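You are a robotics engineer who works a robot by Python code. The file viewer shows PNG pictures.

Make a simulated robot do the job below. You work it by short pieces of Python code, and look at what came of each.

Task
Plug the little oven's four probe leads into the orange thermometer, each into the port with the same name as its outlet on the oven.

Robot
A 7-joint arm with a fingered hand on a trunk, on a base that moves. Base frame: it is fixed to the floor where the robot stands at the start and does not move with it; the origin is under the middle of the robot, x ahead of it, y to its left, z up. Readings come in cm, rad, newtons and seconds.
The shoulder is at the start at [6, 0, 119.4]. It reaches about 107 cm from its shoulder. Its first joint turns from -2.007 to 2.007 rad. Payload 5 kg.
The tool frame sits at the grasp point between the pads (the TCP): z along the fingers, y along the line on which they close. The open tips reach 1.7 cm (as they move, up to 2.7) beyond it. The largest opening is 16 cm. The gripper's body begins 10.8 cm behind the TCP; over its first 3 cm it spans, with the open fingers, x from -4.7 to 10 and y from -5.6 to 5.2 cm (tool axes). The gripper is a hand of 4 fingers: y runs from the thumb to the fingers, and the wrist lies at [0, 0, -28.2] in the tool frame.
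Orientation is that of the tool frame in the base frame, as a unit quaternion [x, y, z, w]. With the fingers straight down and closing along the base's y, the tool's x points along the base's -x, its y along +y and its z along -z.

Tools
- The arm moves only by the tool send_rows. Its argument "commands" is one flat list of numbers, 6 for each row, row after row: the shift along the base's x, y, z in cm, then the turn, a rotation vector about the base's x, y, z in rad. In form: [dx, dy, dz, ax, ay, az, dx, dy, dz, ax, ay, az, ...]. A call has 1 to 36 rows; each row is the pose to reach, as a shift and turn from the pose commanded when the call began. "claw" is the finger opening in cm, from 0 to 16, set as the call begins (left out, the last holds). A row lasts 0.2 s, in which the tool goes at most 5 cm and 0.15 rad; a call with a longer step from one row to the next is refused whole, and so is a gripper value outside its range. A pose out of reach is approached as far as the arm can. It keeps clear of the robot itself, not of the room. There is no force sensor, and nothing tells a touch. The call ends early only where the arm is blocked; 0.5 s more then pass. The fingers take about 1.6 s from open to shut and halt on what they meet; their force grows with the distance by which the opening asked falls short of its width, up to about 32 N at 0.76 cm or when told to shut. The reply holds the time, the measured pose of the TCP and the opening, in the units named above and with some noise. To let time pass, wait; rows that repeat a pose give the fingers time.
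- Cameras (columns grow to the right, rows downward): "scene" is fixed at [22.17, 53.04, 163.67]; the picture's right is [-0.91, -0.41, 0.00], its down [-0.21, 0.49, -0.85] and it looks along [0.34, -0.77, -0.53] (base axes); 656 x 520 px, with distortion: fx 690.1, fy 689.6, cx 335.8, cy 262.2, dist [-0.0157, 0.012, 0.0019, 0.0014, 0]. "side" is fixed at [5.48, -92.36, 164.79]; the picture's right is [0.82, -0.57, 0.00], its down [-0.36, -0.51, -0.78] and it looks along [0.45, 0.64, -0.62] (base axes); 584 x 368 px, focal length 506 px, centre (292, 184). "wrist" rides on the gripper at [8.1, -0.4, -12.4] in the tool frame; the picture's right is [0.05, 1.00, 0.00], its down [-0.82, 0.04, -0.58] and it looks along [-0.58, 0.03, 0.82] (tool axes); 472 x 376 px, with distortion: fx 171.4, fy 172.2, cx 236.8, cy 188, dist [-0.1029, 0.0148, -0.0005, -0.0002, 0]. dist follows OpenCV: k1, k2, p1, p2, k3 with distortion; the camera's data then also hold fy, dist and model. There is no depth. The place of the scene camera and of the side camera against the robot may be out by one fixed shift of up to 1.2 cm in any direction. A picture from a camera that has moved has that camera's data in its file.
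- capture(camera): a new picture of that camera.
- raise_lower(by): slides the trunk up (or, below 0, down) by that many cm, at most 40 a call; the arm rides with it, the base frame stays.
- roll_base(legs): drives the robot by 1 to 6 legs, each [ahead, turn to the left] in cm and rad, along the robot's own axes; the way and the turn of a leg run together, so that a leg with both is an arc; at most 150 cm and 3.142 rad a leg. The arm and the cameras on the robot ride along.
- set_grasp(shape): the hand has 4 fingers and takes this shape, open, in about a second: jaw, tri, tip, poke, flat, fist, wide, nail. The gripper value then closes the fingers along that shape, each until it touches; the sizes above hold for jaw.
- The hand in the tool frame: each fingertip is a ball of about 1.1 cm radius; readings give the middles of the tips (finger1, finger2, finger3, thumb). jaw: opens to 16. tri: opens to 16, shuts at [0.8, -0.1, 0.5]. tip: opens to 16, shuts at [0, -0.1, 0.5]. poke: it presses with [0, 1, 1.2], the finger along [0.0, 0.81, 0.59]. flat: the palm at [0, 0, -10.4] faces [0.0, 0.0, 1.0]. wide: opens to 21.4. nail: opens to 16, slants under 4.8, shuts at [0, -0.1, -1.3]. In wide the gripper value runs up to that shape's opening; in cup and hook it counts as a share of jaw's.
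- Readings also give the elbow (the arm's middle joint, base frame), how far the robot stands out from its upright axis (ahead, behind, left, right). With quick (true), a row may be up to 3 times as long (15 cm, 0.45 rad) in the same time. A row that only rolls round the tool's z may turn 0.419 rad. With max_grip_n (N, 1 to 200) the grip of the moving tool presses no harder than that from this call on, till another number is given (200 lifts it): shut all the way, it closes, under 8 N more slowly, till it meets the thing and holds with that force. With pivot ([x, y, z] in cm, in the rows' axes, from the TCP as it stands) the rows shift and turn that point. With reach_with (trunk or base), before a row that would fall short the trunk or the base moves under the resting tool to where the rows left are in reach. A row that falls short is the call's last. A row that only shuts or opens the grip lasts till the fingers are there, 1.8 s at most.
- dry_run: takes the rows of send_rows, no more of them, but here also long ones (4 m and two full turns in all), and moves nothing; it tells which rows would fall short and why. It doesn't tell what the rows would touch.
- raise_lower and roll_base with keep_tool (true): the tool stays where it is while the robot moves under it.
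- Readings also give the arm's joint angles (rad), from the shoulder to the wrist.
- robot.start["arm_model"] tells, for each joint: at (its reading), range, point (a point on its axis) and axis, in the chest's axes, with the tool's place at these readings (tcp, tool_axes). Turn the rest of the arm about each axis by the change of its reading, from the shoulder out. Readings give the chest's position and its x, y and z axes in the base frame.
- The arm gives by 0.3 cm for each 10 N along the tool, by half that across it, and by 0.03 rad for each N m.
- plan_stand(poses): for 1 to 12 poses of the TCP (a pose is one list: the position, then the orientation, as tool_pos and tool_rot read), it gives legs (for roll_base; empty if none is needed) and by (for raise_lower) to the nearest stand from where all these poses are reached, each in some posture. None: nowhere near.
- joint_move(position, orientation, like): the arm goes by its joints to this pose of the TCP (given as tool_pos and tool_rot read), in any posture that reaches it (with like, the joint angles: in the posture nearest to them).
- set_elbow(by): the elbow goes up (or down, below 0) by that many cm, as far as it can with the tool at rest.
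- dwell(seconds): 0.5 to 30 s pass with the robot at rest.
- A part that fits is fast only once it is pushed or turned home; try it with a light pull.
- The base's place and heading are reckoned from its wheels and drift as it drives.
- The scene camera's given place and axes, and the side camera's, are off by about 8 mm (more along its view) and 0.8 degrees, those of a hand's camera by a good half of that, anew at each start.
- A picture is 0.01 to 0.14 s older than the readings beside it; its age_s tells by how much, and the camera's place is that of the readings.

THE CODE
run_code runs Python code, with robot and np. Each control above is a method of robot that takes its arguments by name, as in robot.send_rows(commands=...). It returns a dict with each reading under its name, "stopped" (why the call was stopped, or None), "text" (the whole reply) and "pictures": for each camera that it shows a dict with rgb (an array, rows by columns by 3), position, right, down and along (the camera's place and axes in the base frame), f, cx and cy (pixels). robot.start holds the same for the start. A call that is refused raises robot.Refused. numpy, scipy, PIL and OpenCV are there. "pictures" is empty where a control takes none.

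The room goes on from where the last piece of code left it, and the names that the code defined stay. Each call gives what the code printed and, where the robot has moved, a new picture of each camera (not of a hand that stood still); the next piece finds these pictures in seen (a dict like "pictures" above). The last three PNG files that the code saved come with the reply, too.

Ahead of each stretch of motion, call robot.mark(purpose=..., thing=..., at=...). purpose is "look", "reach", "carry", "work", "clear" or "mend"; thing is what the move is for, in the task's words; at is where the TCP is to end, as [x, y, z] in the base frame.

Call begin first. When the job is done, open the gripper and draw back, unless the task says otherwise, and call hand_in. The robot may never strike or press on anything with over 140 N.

Request:
begin()

```text
The code runs in /workdir/runs/start0.
time_s: 0.0
tool_pos: [0.14, -46.75, 128.44]
tool_rot: [0.0, 1.0, 0.001, 0.001]
opening: 16.01
shape: jaw
fingertips: [[2.99, 9.05, 0.67], [0.0, 9.02, 0.65], [-2.91, 9.03, 0.62], [0.02, -9.19, 0.36]]
joint angles: [1.072, 0.122, -0.688, 1.599, -0.457, 1.744, 2.409]
elbow: [7.41, -7.93, 157.41]
trunk travel left (down, up): [-80.3, 18.7]
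robot x, y, heading: [-0.02, 0.13, 0.001]
stands out: [30.2, 30.2, 34.5, 57.6]
chest position: [-0.01, -0.01, 119.4]
chest axes: [[1.0, 0.0, 0.0], [0.0, 1.0, 0.0001], [0.0, -0.0001, 1.0]]
at 0 s; pictures: scene, wrist, side
```

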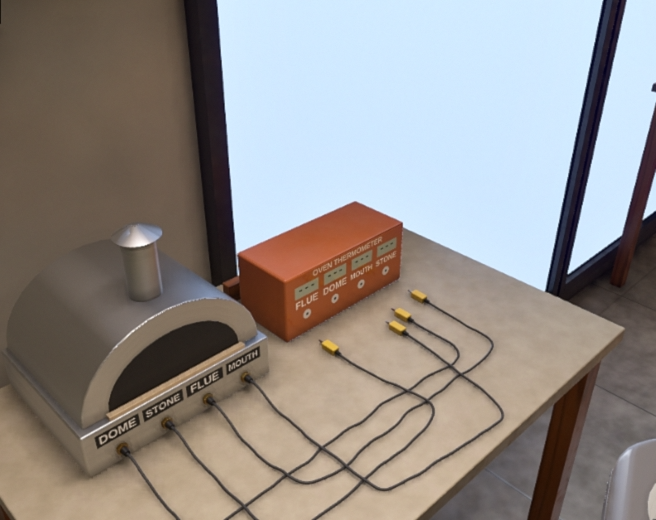

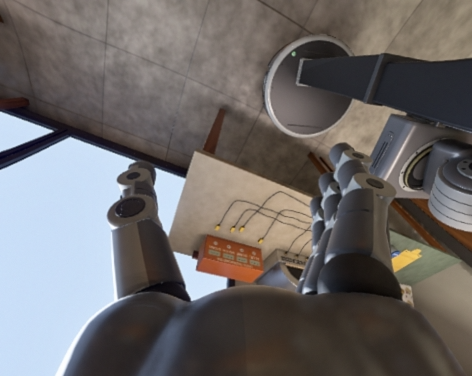

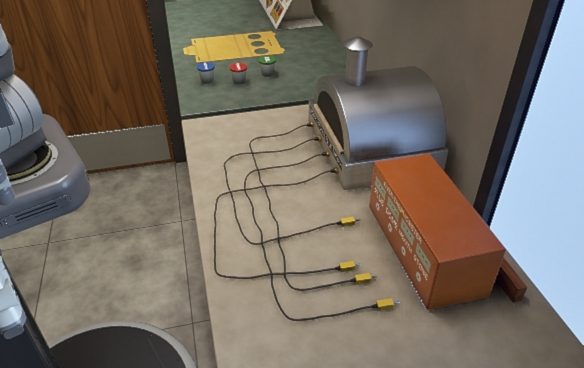

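```python
import cv2, json
from PIL import Image
print(robot.start.keys())
for k,v in robot.start.items():
    if k!='pictures': print(k, v)
P=robot.start['pictures']
for k,v in P.items():
    print(k,{a:b for a,b in v.items() if a!='rgb'})
def up(im,box,s,name):
    x0,y0,x1,y1=box
    c=im[y0:y1,x0:x1]
    c=cv2.resize(c,None,fx=s,fy=s,interpolation=cv2.INTER_CUBIC)
    Image.fromarray(c).save(name)
up(P['scene']['rgb'],(80,190,530,520),3,'a.png')
up(P['side']['rgb'],(190,90,530,340),4,'b.png')
up(P['wrist']['rgb'],(150,140,350,300),6,'c.png')
```

```text
dict_keys(['stopped', 'text', 'time_s', 'tool_pos', 'tool_rot', 'opening', 'shape', 'fingertips', 'joint angles', 'elbow', 'trunk travel left (down, up)', 'robot x, y, heading', 'stands out', 'chest position', 'chest axes', 'pictures', 'arm_model'])
stopped None
text time_s: 0.0
tool_pos: [0.14, -46.75, 128.44]
tool_rot: [0.0, 1.0, 0.001, 0.001]
opening: 16.01
shape: jaw
fingertips: [[2.99, 9.05, 0.67], [0.0, 9.02, 0.65], [-2.91, 9.03, 0.62], [0.02, -9.19, 0.36]]
joint angles: [1.072, 0.122, -0.688, 1.599, -0.457, 1.744, 2.409]
elbow: [7.41, -7.93, 157.41]
trunk travel left (down, up): [-80.3, 18.7]
robot x, y, heading: [-0.02, 0.13, 0.001]
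stands out: [30.2, 30.2, 34.5, 57.6]
chest position: [-0.01, -0.01, 119.4]
chest axes: [[1.0, 0.0, 0.0], [0.0, 1.0, 0.0001], [0.0, -0.0001, 1.0]]
time_s 0.0
tool_pos [0.14, -46.75, 128.44]
tool_rot [0.0, 1.0, 0.001, 0.001]
opening 16.01
shape jaw
fingertips [[2.99, 9.05, 0.67], [0.0, 9.02, 0.65], [-2.91, 9.03, 0.62], [0.02, -9.19, 0.36]]
joint angles [1.072, 0.122, -0.688, 1.599, -0.457, 1.744, 2.409]
elbow [7.41, -7.93, 157.41]
trunk travel left (down, up) [-80.3, 18.7]
robot x, y, heading [-0.02, 0.13, 0.001]
stands out [30.2, 30.2, 34.5, 57.6]
chest position [-0.01, -0.01, 119.4]
chest axes [[1.0, 0.0, 0.0], [0.0, 1.0, 0.0001], [0.0, -0.0001, 1.0]]
arm_model {'at': [1.07181, 0.12165, -0.68818, 1.59802, -0.45797, 1.74428, 2.40943], 'range': [[-1.95477, 1.95477], [-0.31416, 2.70526], [-2.56563, 2.56563], [0.03491, 2.56563], [-2.86234, 2.86234], [-2.86234, 2.86234], [-3.00197, 3.00197]], 'point': [[6.0, 0.01, -9.99], [6.0, 0.01, 0.01], [6.68, -1.23, 11.53], [7.49, -7.97, 38.04], [5.28, -20.75, 40.43], [0.14, -46.79, 37.21], [0.15, -46.79, 30.21]], 'axis': [[0.0, -0.0001, -1.0], [0.8781, 0.4785, 0.0], [0.0581, -0.1065, 0.9926], [0.9799, -0.1841, -0.0771], [-0.1924, -0.9739, -0.1207], [0.6446, -0.5791, -0.4992], [0.0013, -0.0004, -1.0]], 'slides': [False, False, False, False, False, False, False], 'tcp': [0.17, -46.8, 9.03], 'tool_axes': [[-1.0, 0.0001, -0.0013], [0.0001, 1.0, -0.0004], [0.0013, -0.0004, -1.0]]}
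scene {'position': array([ 22.17,  53.04, 163.67]), 'right': array([-0.9142, -0.4052,  0.    ]), 'down': array([-0.215 ,  0.4851, -0.8476]), 'along': array([ 0.3435, -0.7749, -0.5307]), 'f': 690.1, 'cx': 335.8, 'cy': 262.2, 'fy': 689.6, 'dist': array([-0.0157,  0.012 ,  0.0019,  0.0014,  0.    ]), 'model': 'radial', 'age_s': 0.087}
wrist {'position': array([ -7.87, -47.15, 140.7 ]), 'right': array([-5.240e-02,  9.987e-01, -8.000e-04]), 'down': array([0.8142, 0.0432, 0.579 ]), 'along': array([ 0.5783,  0.0297, -0.8153]), 'f': 171.4, 'cx': 236.8, 'cy': 188.0, 'fy': 172.2, 'dist': array([-0.1029,  0.0148, -0.0005, -0.0002,  0.    ]), 'model': 'radial', 'age_s': 0.098}
side {'position': array([  5.48, -92.36, 164.79]), 'right': array([ 0.8204, -0.5718,  0.    ]), 'down': array([-0.3562, -0.5111, -0.7823]), 'along': array([ 0.4473,  0.6418, -0.6229]), 'f': 505.5, 'cx': 292.0, 'cy': 184.0, 'age_s': 0.073}
at 0 s; pictures: a.png, b.png, c.png
```

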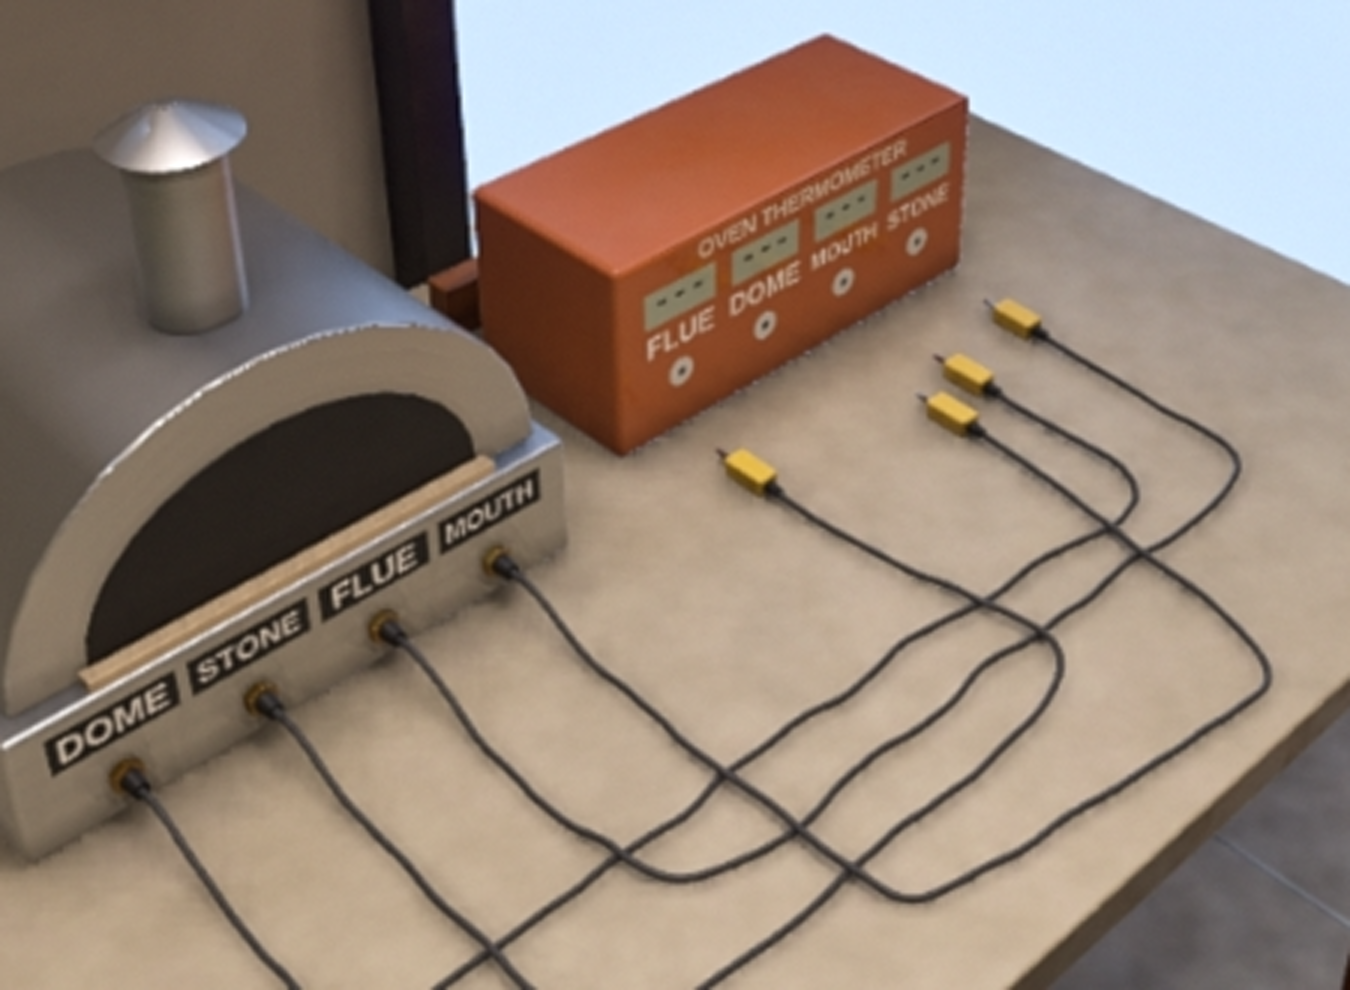

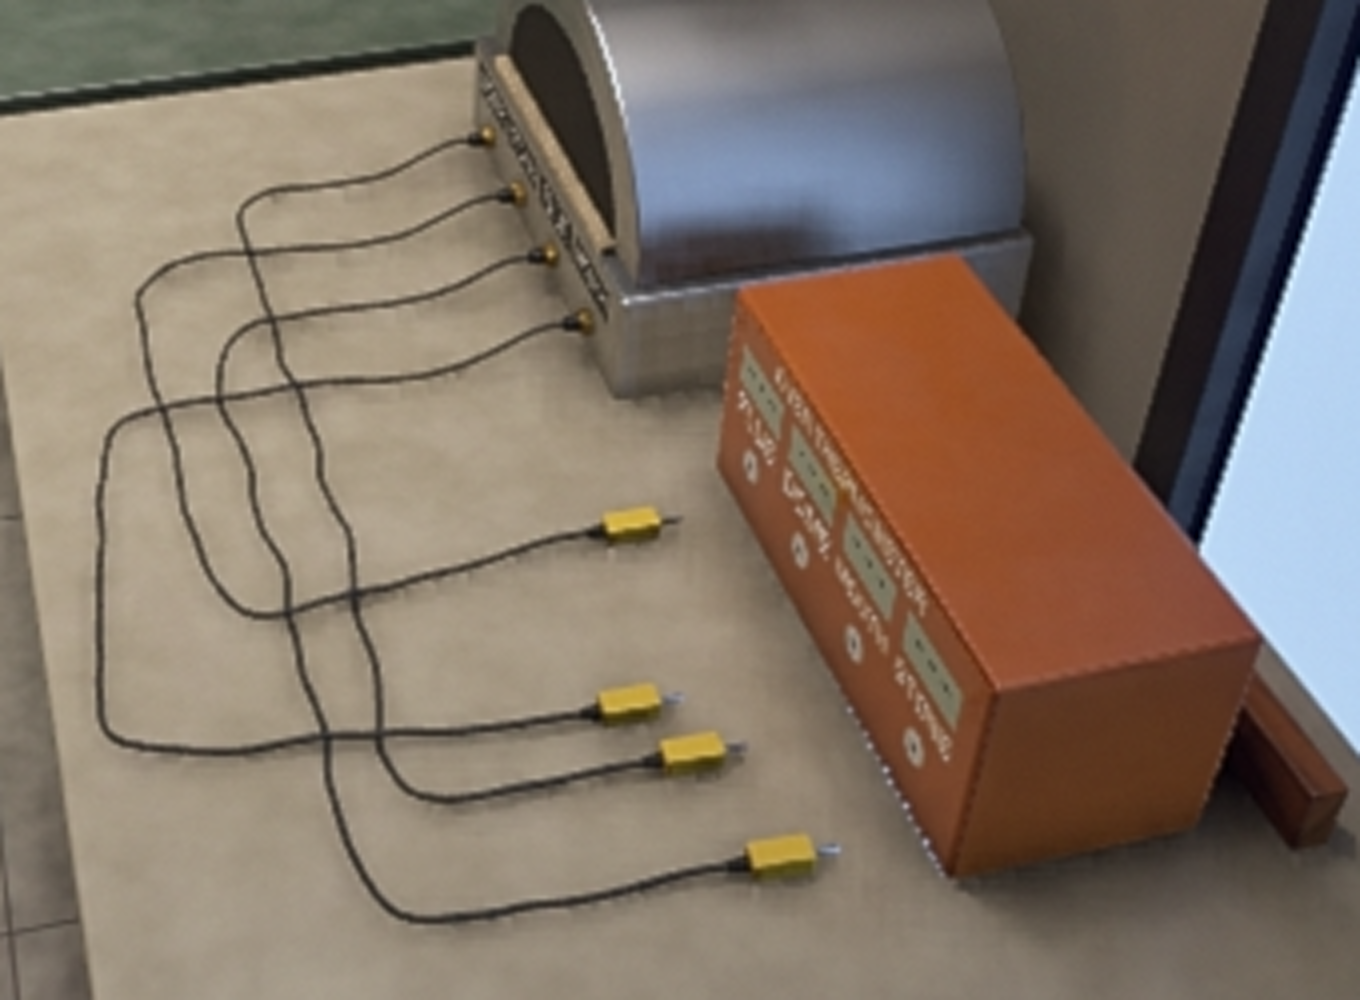

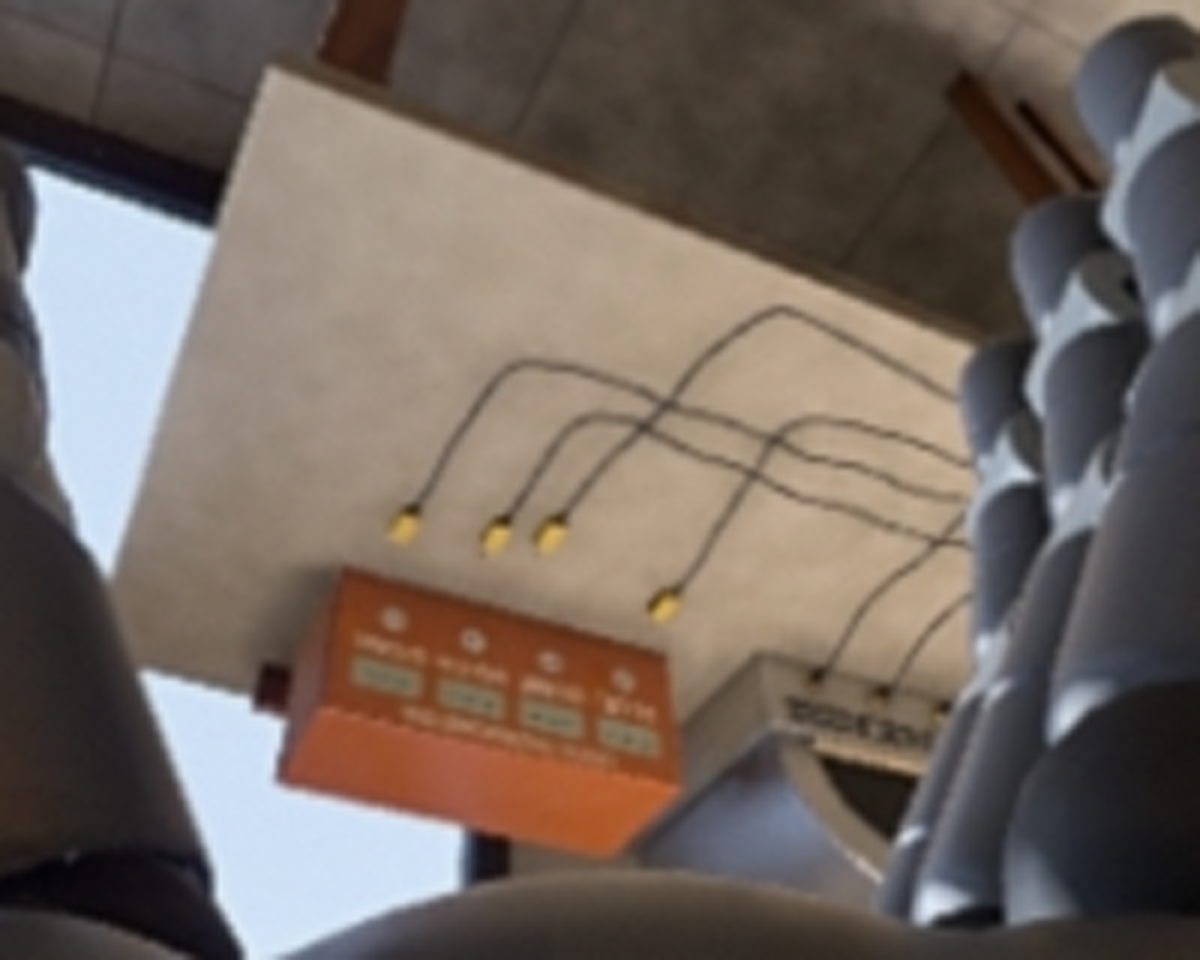

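```python
from scipy.spatial.transform import Rotation as Rot
from scipy.optimize import least_squares
np.set_printoptions(precision=3,suppress=True,linewidth=160)
def avg(cam,n=6):
    ims=[];p=None
    for i in range(n):
        r=robot.capture(camera=cam); p=r['pictures'][cam]; ims.append(p['rgb'].astype(float))
    p=dict(p); p['rgb']=np.clip(np.mean(ims,0)+.5,0,255).astype(np.uint8); p['ims']=ims; p['r']={k:v for k,v in r.items() if k not in('pictures','text')}
    return p
S0={c:avg(c,8) for c in ['scene','side','wrist']}
for c in S0:
    print(c,S0[c]['position'],S0[c]['right'],np.std(S0[c]['ims'],0).mean(), S0[c]['r'].get('time_s'))
def KD(p):
    K=np.array([[p['f'],0,p['cx']],[0,p.get('fy',p['f']),p['cy']],[0,0,1.]])
    return K,np.array(p.get('dist',np.zeros(5)),float)
def Rm(p):
    R=np.array([p['right'],p['down'],p['along']],float)
    u,s,vt=np.linalg.svd(R); return u@vt
def ray(p,uv):
    K,D=KD(p)
    n=cv2.undistortPointsIter(np.array([[uv]],float),K,D,None,None,(3,100,1e-9))[0,0]
    d=Rm(p).T@np.array([n[0],n[1],1.]); return np.array(p['position'],float),d/np.linalg.norm(d)
def proj(p,X):
    K,D=KD(p); X=np.atleast_2d(np.array(X,float))
    Xc=(X-p['position'])@Rm(p).T
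    return cv2.projectPoints(Xc,np.zeros(3),np.zeros(3),K,D)[0][:,0]
def tri(obs):
    A=np.zeros((3,3));b=np.zeros(3);rs=[]
    for p,uv in obs:
        o,d=ray(p,uv);M=np.eye(3)-np.outer(d,d);A+=M;b+=M@o;rs.append((o,M))
    X=np.linalg.solve(A,b)
    return X,[round(float(np.linalg.norm(M@(X-o))),2) for o,M in rs]
def onz(p,uv,z):
    o,d=ray(p,uv);return o+d*(z-o[2])/d[2]
def zoom(im,box,s,name,grid=10,pts=None):
    x0,y0,x1,y1=box
    c=cv2.resize(im[y0:y1,x0:x1],None,fx=s,fy=s,interpolation=cv2.INTER_CUBIC).copy()
    if grid:
        for x in range((x0//grid+1)*grid,x1,grid):
            X=int((x-x0+.5)*s); cv2.line(c,(X,0),(X,8),(0,255,0),1); cv2.putText(c,str(x),(X-12,20),0,.4,(0,255,0),1)
        for y in range((y0//grid+1)*grid,y1,grid):
            Y=int((y-y0+.5)*s); cv2.line(c,(0,Y),(8,Y),(0,255,0),1); cv2.putText(c,str(y),(10,Y+4),0,.4,(0,255,0),1)
    if pts is not None:
        for u,v in pts:
            cv2.drawMarker(c,(int((u-x0+.5)*s),int((v-y0+.5)*s)),(0,255,255),cv2.MARKER_CROSS,9,1)
    Image.fromarray(c).save(name)
zoom(S0['scene']['rgb'],(270,220,440,370),8,'a.png')
zoom(S0['side']['rgb'],(325,185,465,320),8,'b.png')
```

```text
scene [ 22.17  53.04 163.67] [-0.914 -0.405  0.   ] 0.6860174226057654 None
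side [  5.48 -92.36 164.79] [ 0.82  -0.572  0.   ] 0.6912136118150867 None
wrist [ -7.87 -47.15 140.7 ] [-0.052  0.999 -0.001] 5.090550765146668 None
at 0 s; pictures: a.png, b.png
```

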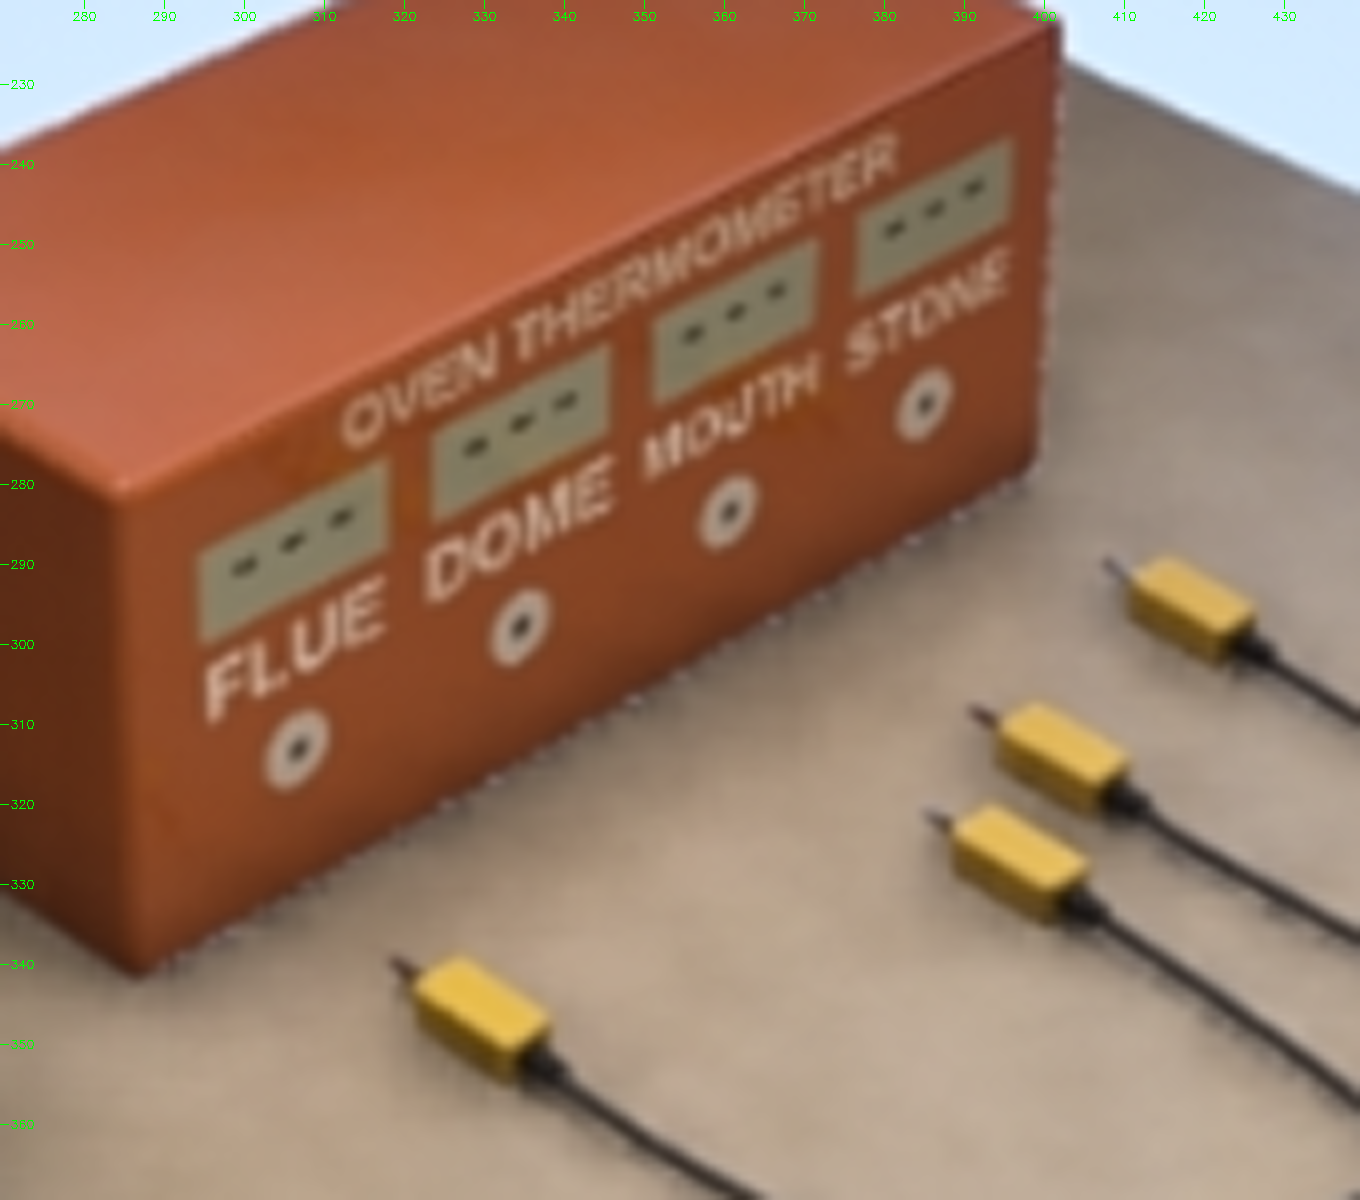

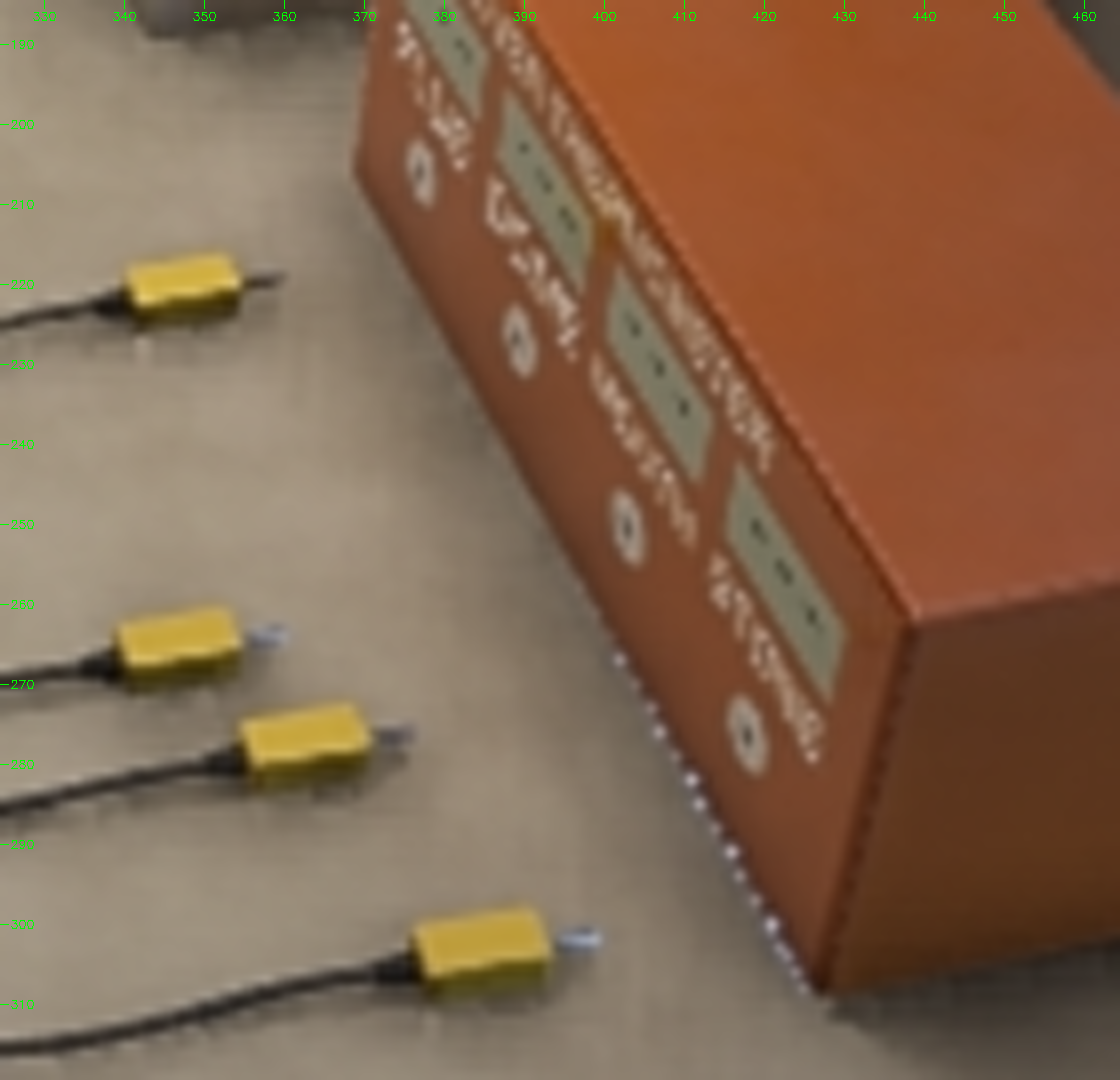

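```python
def za(x,y,box=(270,220),s=8): return (x/s+box[0]-.5,y/s+box[1]-.5)
def zb(x,y): return za(x,y,(325,185),8)
sc,sd,w0=S0['scene'],S0['side'],S0['wrist']
pts={
'pFLUE':(za(298,749),zb(420,174)),
'pDOME':(za(520,627),zb(519,341)),
'pMOUTH':(za(728,512),zb(627,527)),
'pSTONE':(za(924,403),zb(747,735)),
'topR':(za(1060,20),zb(915,615)),
'botR':(za(1038,462),zb(822,995)),
'botL':(za(137,978),zb(355,178)),
'Atip':(za(393,960),zb(283,279)),
'Btip':(za(928,817),zb(288,636)),
'Ctip':(za(971,710),zb(413,735)),
'Dtip':(za(1105,563),zb(600,938)),
'Atop':(za(482,1003),zb(182,281)),
'Btop':(za(1019,849),zb(178,638)),
'Ctop':(za(1062,746),zb(305,735)),
'Dtop':(za(1191,597),zb(481,943)),
'Aend':(za(565,1077),zb(95,308)),
'Bend':(za(1105,917),zb(80,669)),
'Cend':(za(1147,810),zb(205,765)),
'Dend':(za(1275,660),zb(374,972)),
'd1':(za(292,543),zb(453,32)),
'd2':(za(521,423),zb(545,185)),
'd3':(za(735,312),zb(659,367)),
'd4':(za(934,209),zb(785,570)),
}
X0={}
for k,(a,b) in pts.items():
    X,e=tri([(sc,a),(sd,b)]);X0[k]=X;print(k,X,e, proj(w0,X))
zoom(w0['rgb'],(185,195,285,295),12,'a.png',pts=proj(w0,list(X0.values())))
zoom(w0['rgb'],(185,195,285,295),12,'b.png')
```

```text
pFLUE [ 67.356 -34.82   92.072] [0.86, 0.86] [[253.748 256.083]]
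pDOME [ 64.906 -41.181  92.04 ] [0.95, 0.95] [[241.298 252.842]]
pMOUTH [ 62.439 -47.55   91.997] [1.0, 1.0] [[228.285 249.337]]
pSTONE [ 59.957 -53.955  91.956] [1.04, 1.04] [[214.663 245.579]]
topR [ 58.481 -58.339 100.751] [1.09, 1.09] [[202.124 260.425]]
botR [ 58.515 -58.415  88.026] [1.15, 1.15] [[206.084 236.443]]
botL [ 69.304 -30.629  88.021] [0.8, 0.8] [[260.711 251.525]]
Atip [ 64.327 -33.047  88.452] [0.9, 0.9] [[257.417 246.36 ]]
Btip [ 55.697 -43.023  88.224] [1.06, 1.06] [[238.574 234.209]]
Ctip [ 56.139 -47.257  88.247] [0.99, 0.99] [[229.511 234.54 ]]
Dtip [ 55.368 -54.397  88.267] [1.11, 1.11] [[214.231 232.891]]
Atop [ 61.645 -31.884  88.946] [0.88, 0.88] [[260.563 243.954]]
Btop [ 53.075 -41.873  88.842] [0.98, 0.98] [[241.438 231.626]]
Ctop [ 53.555 -46.069  88.792] [1.04, 1.04] [[232.213 231.912]]
Dtop [ 52.763 -53.134  88.727] [1.05, 1.05] [[216.739 230.043]]
Aend [ 59.327 -30.936  88.418] [0.92, 0.92] [[263.052 240.15 ]]
Bend [ 50.717 -40.921  88.337] [1.0, 1.0] [[243.885 227.36 ]]
Cend [ 51.19  -45.11   88.338] [1.06, 1.06] [[234.547 227.745]]
Dend [ 50.373 -52.091  88.273] [1.11, 1.11] [[219.059 225.797]]
d1 [ 67.506 -35.204  97.248] [0.81, 0.81] [[253.703 265.84 ]]
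d2 [ 64.868 -41.277  97.509] [0.9, 0.9] [[241.319 263.055]]
d3 [ 62.387 -47.638  97.51 ] [0.99, 0.99] [[227.624 259.677]]
d4 [ 59.928 -53.965  97.479] [1.07, 1.07] [[213.399 256.004]]
at 0 s; pictures: a.png, b.png
```

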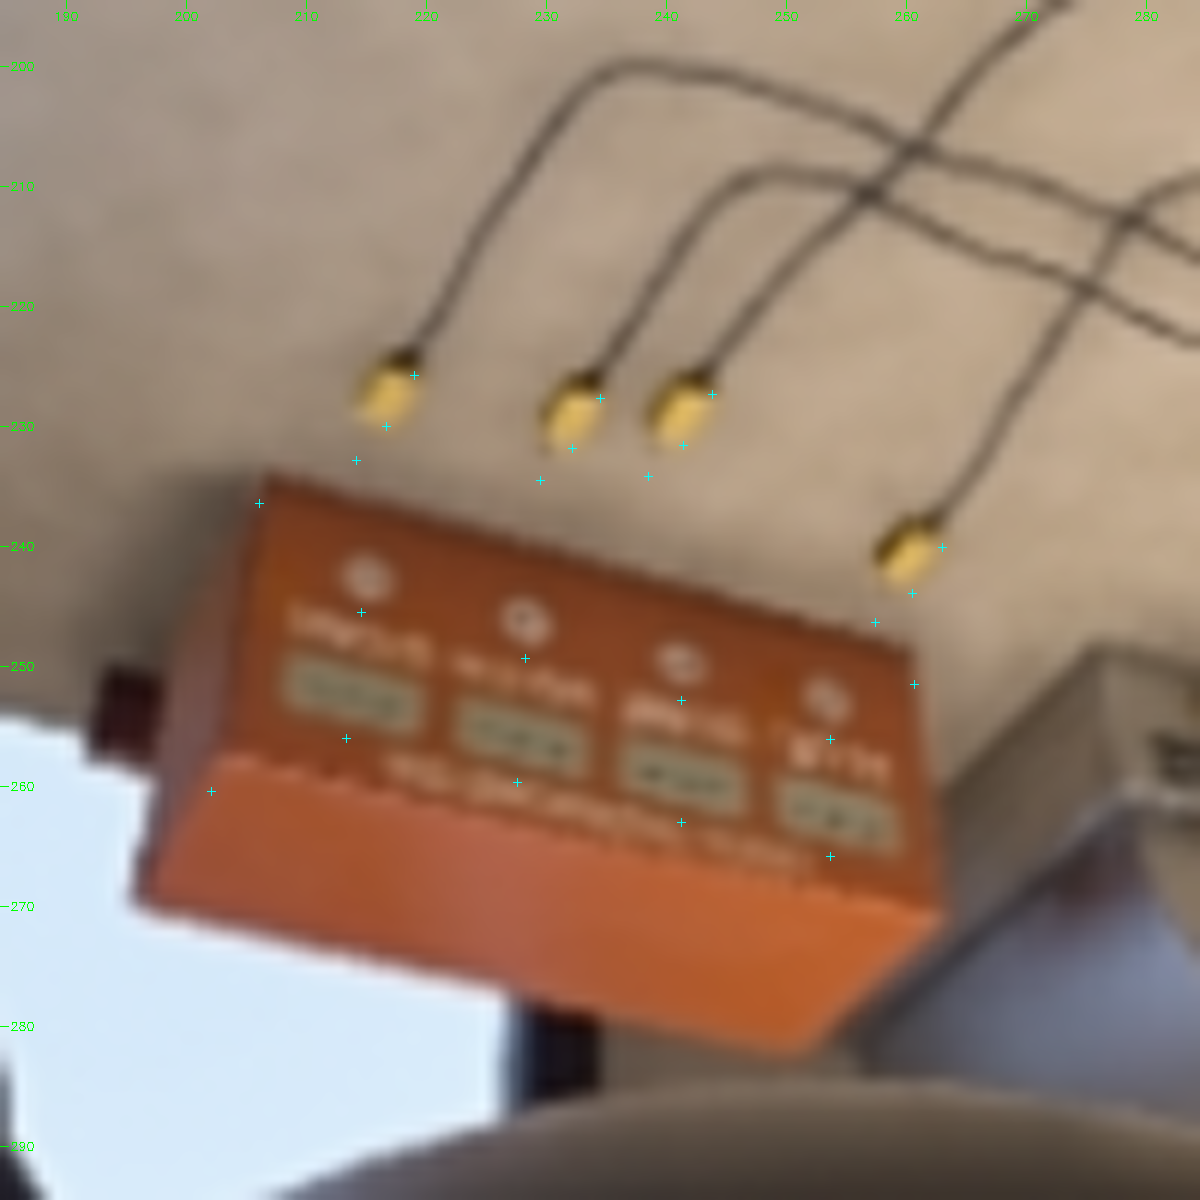

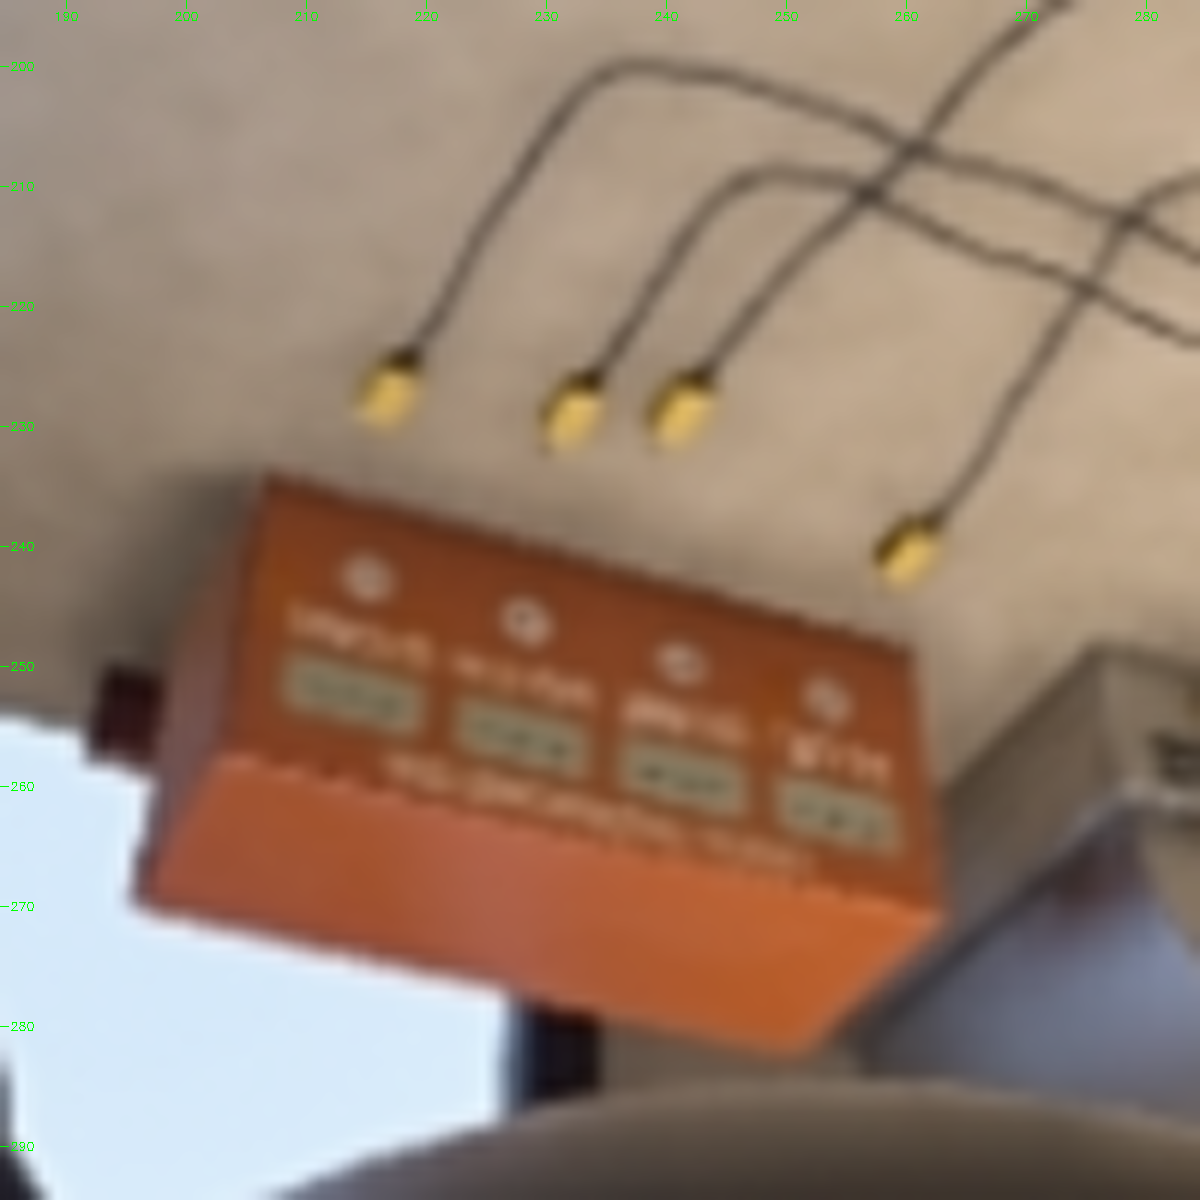

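```python
nrm=np.array([0.933,-0.361,0]);nrm/=np.linalg.norm(nrm);tng=np.cross([0,0,1],nrm)
O=X0['pSTONE'].copy()
def plan(p,z,name,s=14,nr=(-45,8),tr=(-15,70),dxy=np.zeros(3)):
    N,T=np.meshgrid(np.arange(nr[1],nr[0],-1/s),np.arange(tr[1],tr[0],-1/s),indexing='ij')
    X=O[None,None]+N[...,None]*nrm+T[...,None]*tng+dxy; X[...,2]=z
    uv=proj(p,X.reshape(-1,3)).reshape(N.shape+(2,)).astype(np.float32)
    im=cv2.remap(p['rgb'],uv[...,0],uv[...,1],cv2.INTER_CUBIC)
    for n in range(nr[0],nr[1],5):
        cv2.putText(im,str(n),(0,int((nr[1]-n)*s)),0,.45,(0,255,0),1)
    for t in range(tr[0],tr[1],5):
        cv2.putText(im,str(t),(int((tr[1]-t)*s)-8,12),0,.45,(0,255,0),1)
    Image.fromarray(im).save(name)
plan(sd,88.2,'a.png');plan(sc,88.2,'b.png')
zoom(sc['rgb'],(305,330,350,365),28,'c.png',grid=5)
```

```text
at 0 s; pictures: a.png, b.png, c.png
```

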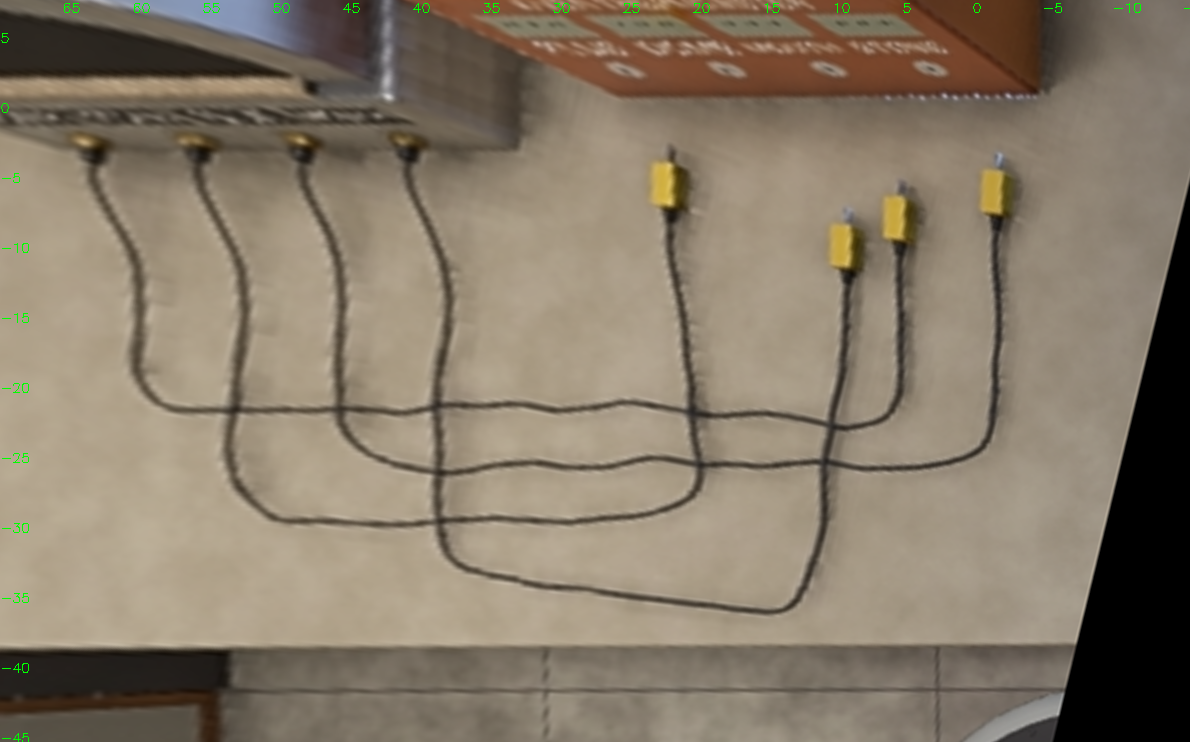

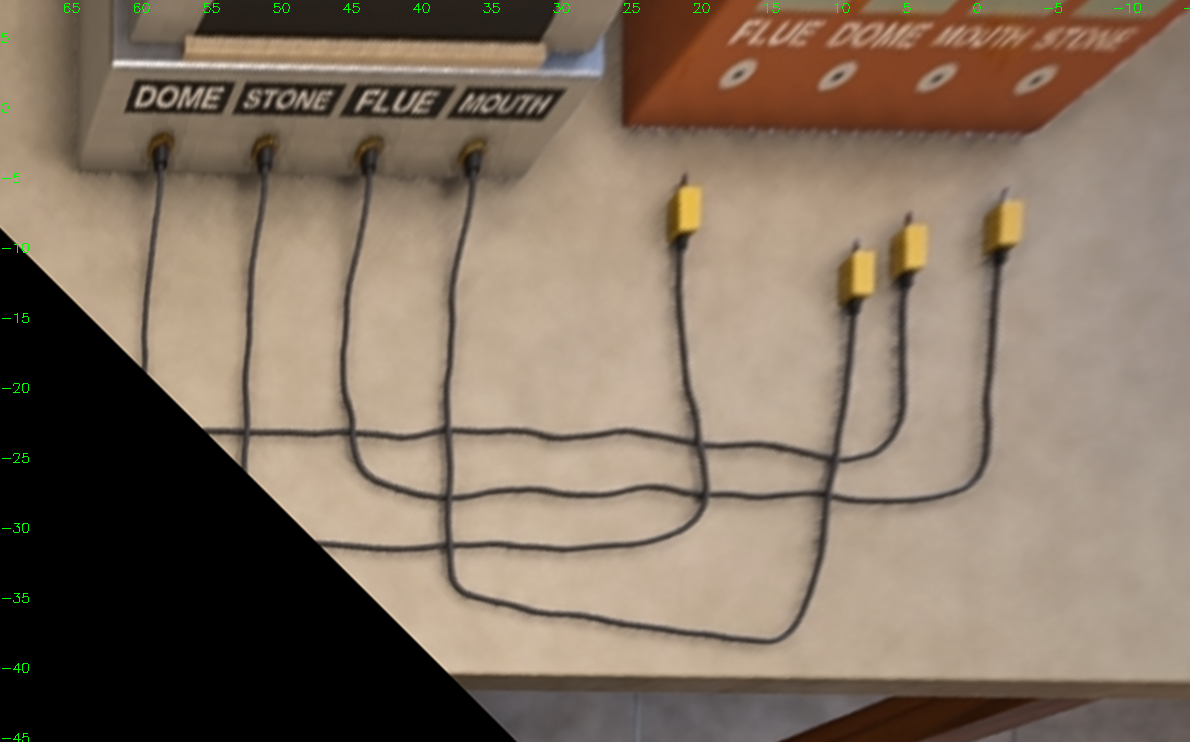

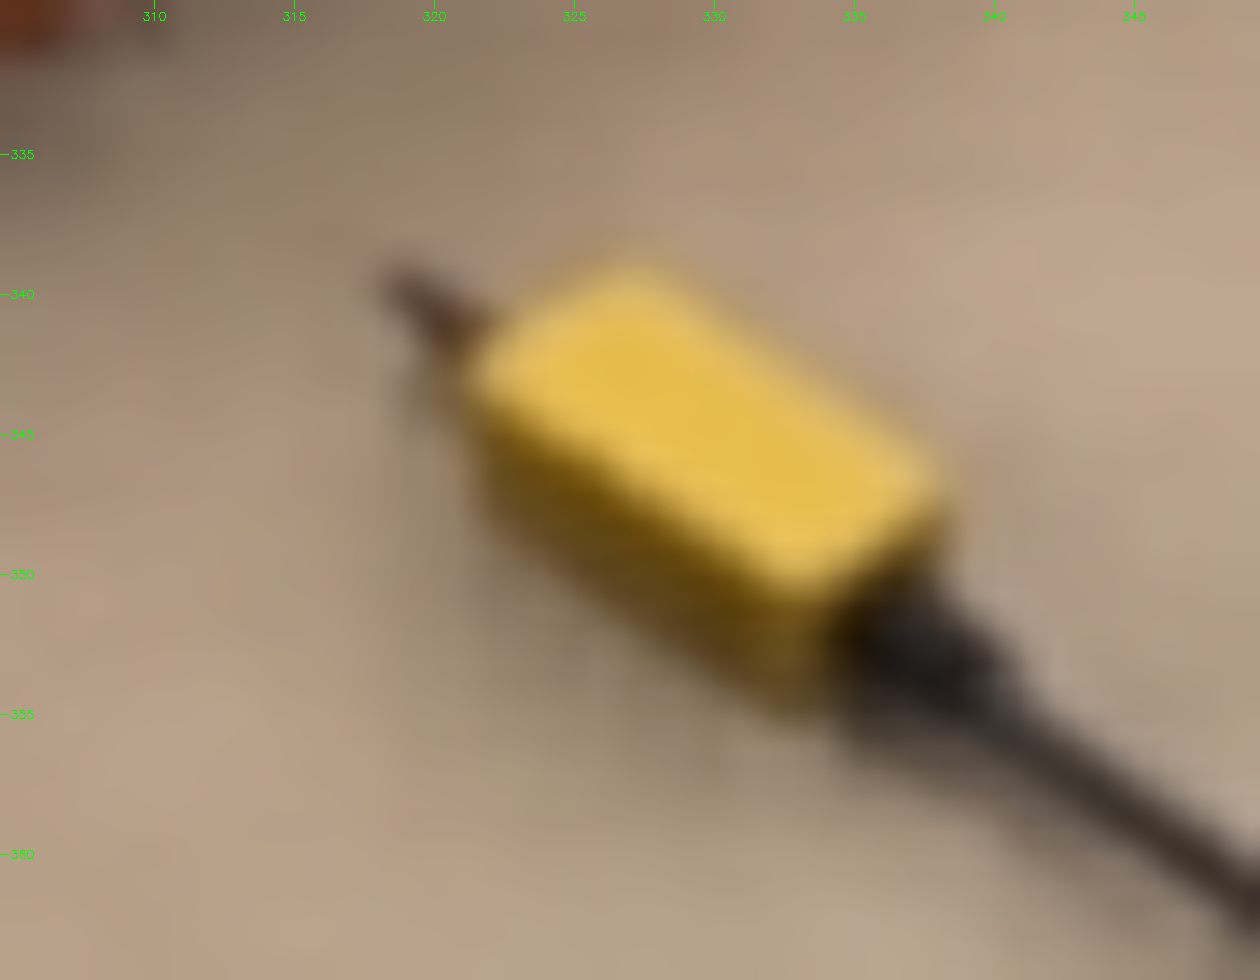

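```python
robot.mark(purpose='reach',thing='probe lead plug',at=[53.1,-41.9,90.0])
r=robot.set_grasp(shape='tip')
print(r['text'])
```

```text
time_s: 0.9
tool_pos: [0.14, -46.76, 128.44]
tool_rot: [0.0, 1.0, 0.001, 0.001]
opening: 16.01
shape: tip
fingertips: [[2.96, 11.78, -0.87], [0.0, 9.02, 0.65], [-3.03, 11.8, -0.93], [0.02, -9.28, 0.45]]
joint angles: [1.072, 0.122, -0.688, 1.599, -0.457, 1.745, 2.409]
elbow: [7.41, -7.93, 157.41]
trunk travel left (down, up): [-80.3, 18.7]
robot x, y, heading: [-0.02, 0.13, 0.001]
stands out: [30.2, 30.2, 34.5, 57.7]
chest position: [-0.01, -0.01, 119.4]
chest axes: [[1.0, 0.0, 0.0], [0.0, 1.0, 0.0001], [0.0, -0.0001, 1.0]]
at 1 s; pictures: scene, wrist, side
```

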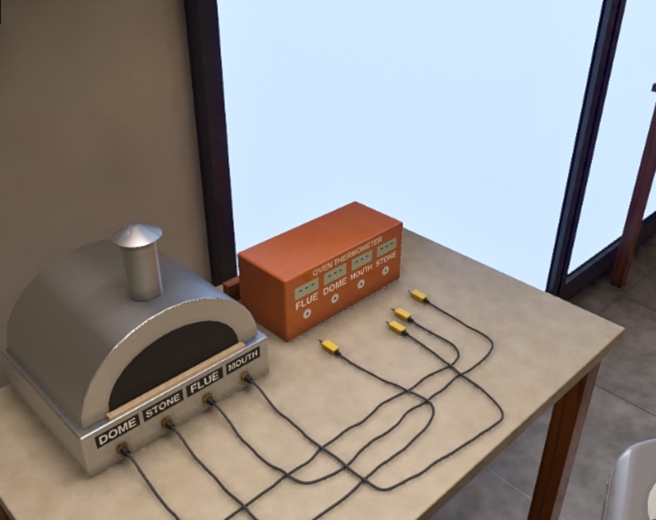

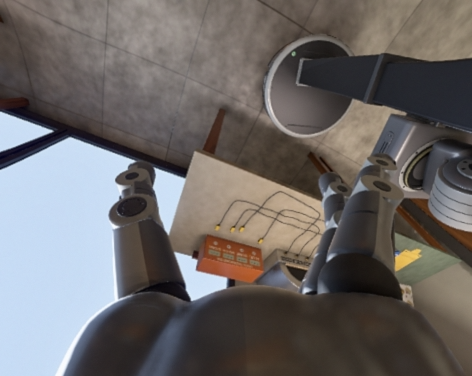

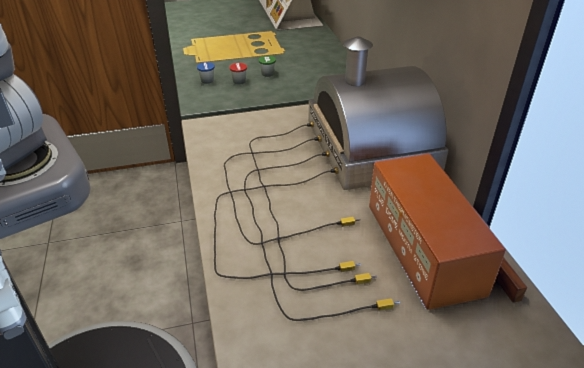

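```python
Z=np.array([0,0,1.])
def ori(theta,yaw=0.,roll=0.,n=None):
    n=nrm if n is None else n
    t=np.cross(Z,n); th=np.radians(theta)
    z=np.sin(th)*n-np.cos(th)*Z; y=t; x=np.cross(y,z)
    R=np.array([x,y,z]).T
    return Rot.from_rotvec(np.radians(yaw)*Z)*Rot.from_rotvec(np.radians(roll)*n)*Rot.from_matrix(R)
CMD={'p':np.array([0.14,-46.76,128.44]),'R':Rot.from_quat([0.0,1.0,0.0005,0.0008])}
LOG=[]
def rows_for(ways,vmax=4.0,wmax=0.12,ease=True,n=None):
    # smooth path through waypoints (pos,Rot); returns rows relative to CMD
    from scipy.interpolate import PchipInterpolator
    Ps=[CMD['p']]+[np.array(w[0],float) for w in ways]
    Rs=[np.zeros(3)]+[((w[1] if w[1] is not None else CMD['R'])*CMD['R'].inv()).as_rotvec() for w in ways]
    V=np.hstack([np.array(Ps)-CMD['p'],np.array(Rs)])
    d=[max(np.linalg.norm(V[i+1,:3]-V[i,:3])/vmax,np.linalg.norm(V[i+1,3:]-V[i,3:])/wmax,1e-3) for i in range(len(V)-1)]
    s=np.r_[0,np.cumsum(d)]
    f=PchipInterpolator(s,V,axis=0)
    N=n or max(2,int(np.ceil(s[-1]*(1.35 if ease else 1)))+ (1 if ease else 0))
    u=np.arange(1,N+1)/N
    if ease: u=0.4*u+0.6*(3*u**2-2*u**3)
    return f(u*s[-1])
def go(ways,claw=None,vmax=4.0,wmax=0.12,n=None,ease=True,dry=False,extra=0,**kw):
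    rows=rows_for(ways,vmax,wmax,ease,n)
    if extra: rows=np.vstack([rows]+[rows[-1:]]*extra)
    if dry: return robot.dry_run(commands=[float(x) for x in rows.ravel()])
    a=dict(commands=[float(x) for x in rows.ravel()],**kw)
    if claw is not None: a['claw']=float(claw)
    r=robot.send_rows(**a)
    CMD['p']=CMD['p']+rows[-1,:3]; CMD['R']=Rot.from_rotvec(rows[-1,3:])*CMD['R']
    LOG.append({k:v for k,v in r.items() if k!='pictures'})
    e=np.array(r['tool_pos'])-CMD['p']; er=(Rot.from_quat(r['tool_rot'])*CMD['R'].inv()).as_rotvec()
    print('rows',len(rows),'t',r['time_s'],'stopped',r['stopped'],'pos',r['tool_pos'],'err(n,t,z)',np.array([e@nrm,e@tng,e[2]]),'rot err',er,'open',r['opening'],'tips',r['fingertips'])
    return r
def W(n,t,z): 
    p=O+n*nrm+t*tng; p[2]=z; return p
def NT(p):
    p=np.array(p,float); d=p-O; return np.array([d@nrm,d@tng,p[2]])
R30=ori(30,1.5,2.7)
r=go([(W(-22,5,104),R30)],dry=True);print(r['text'])
r=go([(W(-22,5,104),R30),(W(-10,5,89),R30),(W(-3,20.5,92.5),R30),(W(-3,0,92.5),R30)],dry=True,n=36);print(r['text'])
```

```text
every row is in reach
fingertips at the last pose, as now bent (base frame): [[42.4, -29.2, 103.8], [44.6, -33.0, 103.8], [47.2, -31.1, 106.8], [38.3, -50.2, 103.2]]
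every row is in reach
fingertips at the last pose, as now bent (base frame): [[58.3, -40.8, 92.3], [60.6, -44.5, 92.3], [63.2, -42.6, 95.3], [54.3, -61.7, 91.7]]
at 1 s; pictures: scene, wrist, side
```

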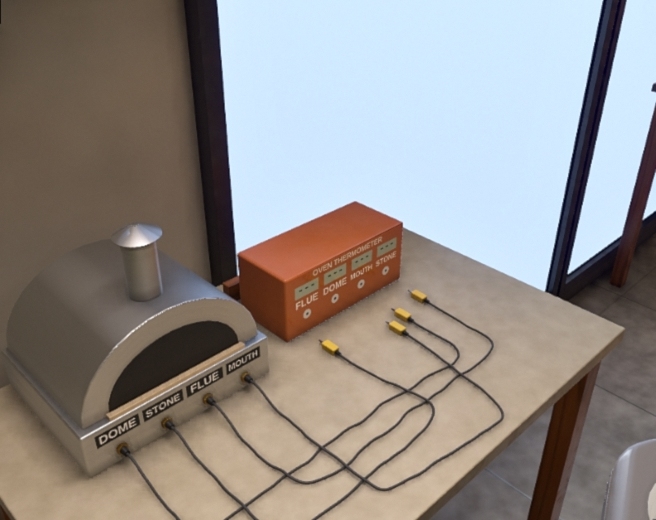

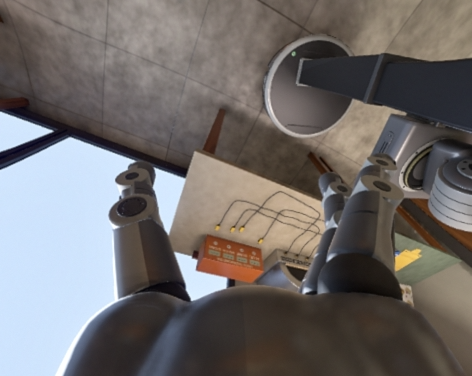

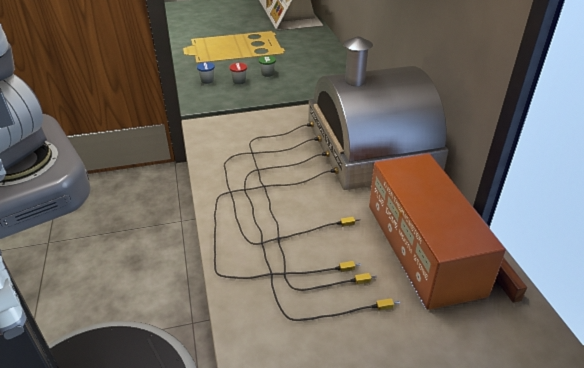

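```python
robot.mark(purpose='reach',thing='DOME lead plug',at=[float(x) for x in W(-9.8,5.05,89.3)])
r=go([(W(-18,5,102),R30)],claw=2.4,vmax=4.2)
print(r['text'])
def snap(n=5,cams=('wrist','scene','side')):
    return {c:avg(c,n if c=='wrist' else 2) for c in cams}
S1=snap(8)
zoom(S1['wrist']['rgb'],(0,0,472,376),3,'a.png',grid=20)
```

```text
rows 18 t 5.1 stopped None pos [44.91, -42.72, 101.99] err(n,t,z) [-0.087  0.048 -0.01 ] rot err [-0.002  0.004  0.001] open 2.45 tips [[2.97, 12.52, -1.51], [-0.01, 2.17, 0.58], [-3.02, 12.5, -1.51], [-0.12, -2.52, 0.4]]
time_s: 5.1
tool_pos: [44.91, -42.72, 101.99]
tool_rot: [0.17, 0.951, -0.023, 0.257]
opening: 2.45
shape: tip
fingertips: [[2.97, 12.52, -1.51], [-0.01, 2.17, 0.58], [-3.02, 12.5, -1.51], [-0.12, -2.52, 0.4]]
joint angles: [0.536, 0.433, -0.536, 2.059, 0.983, 0.703, 2.934]
elbow: [21.43, -11.43, 153.1]
joints allow a turn about the tool's z of: [0.175, -6.283]
trunk travel left (down, up): [-80.3, 18.7]
robot x, y, heading: [-0.02, 0.13, 0.001]
stands out: [52.3, 30.2, 34.5, 50.1]
chest position: [-0.01, -0.03, 119.44]
chest axes: [[1.0, 0.0, 0.0], [0.0, 1.0, 0.0003], [0.0, -0.0003, 1.0]]
at 5 s; pictures: scene, wrist, side, a.png
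```

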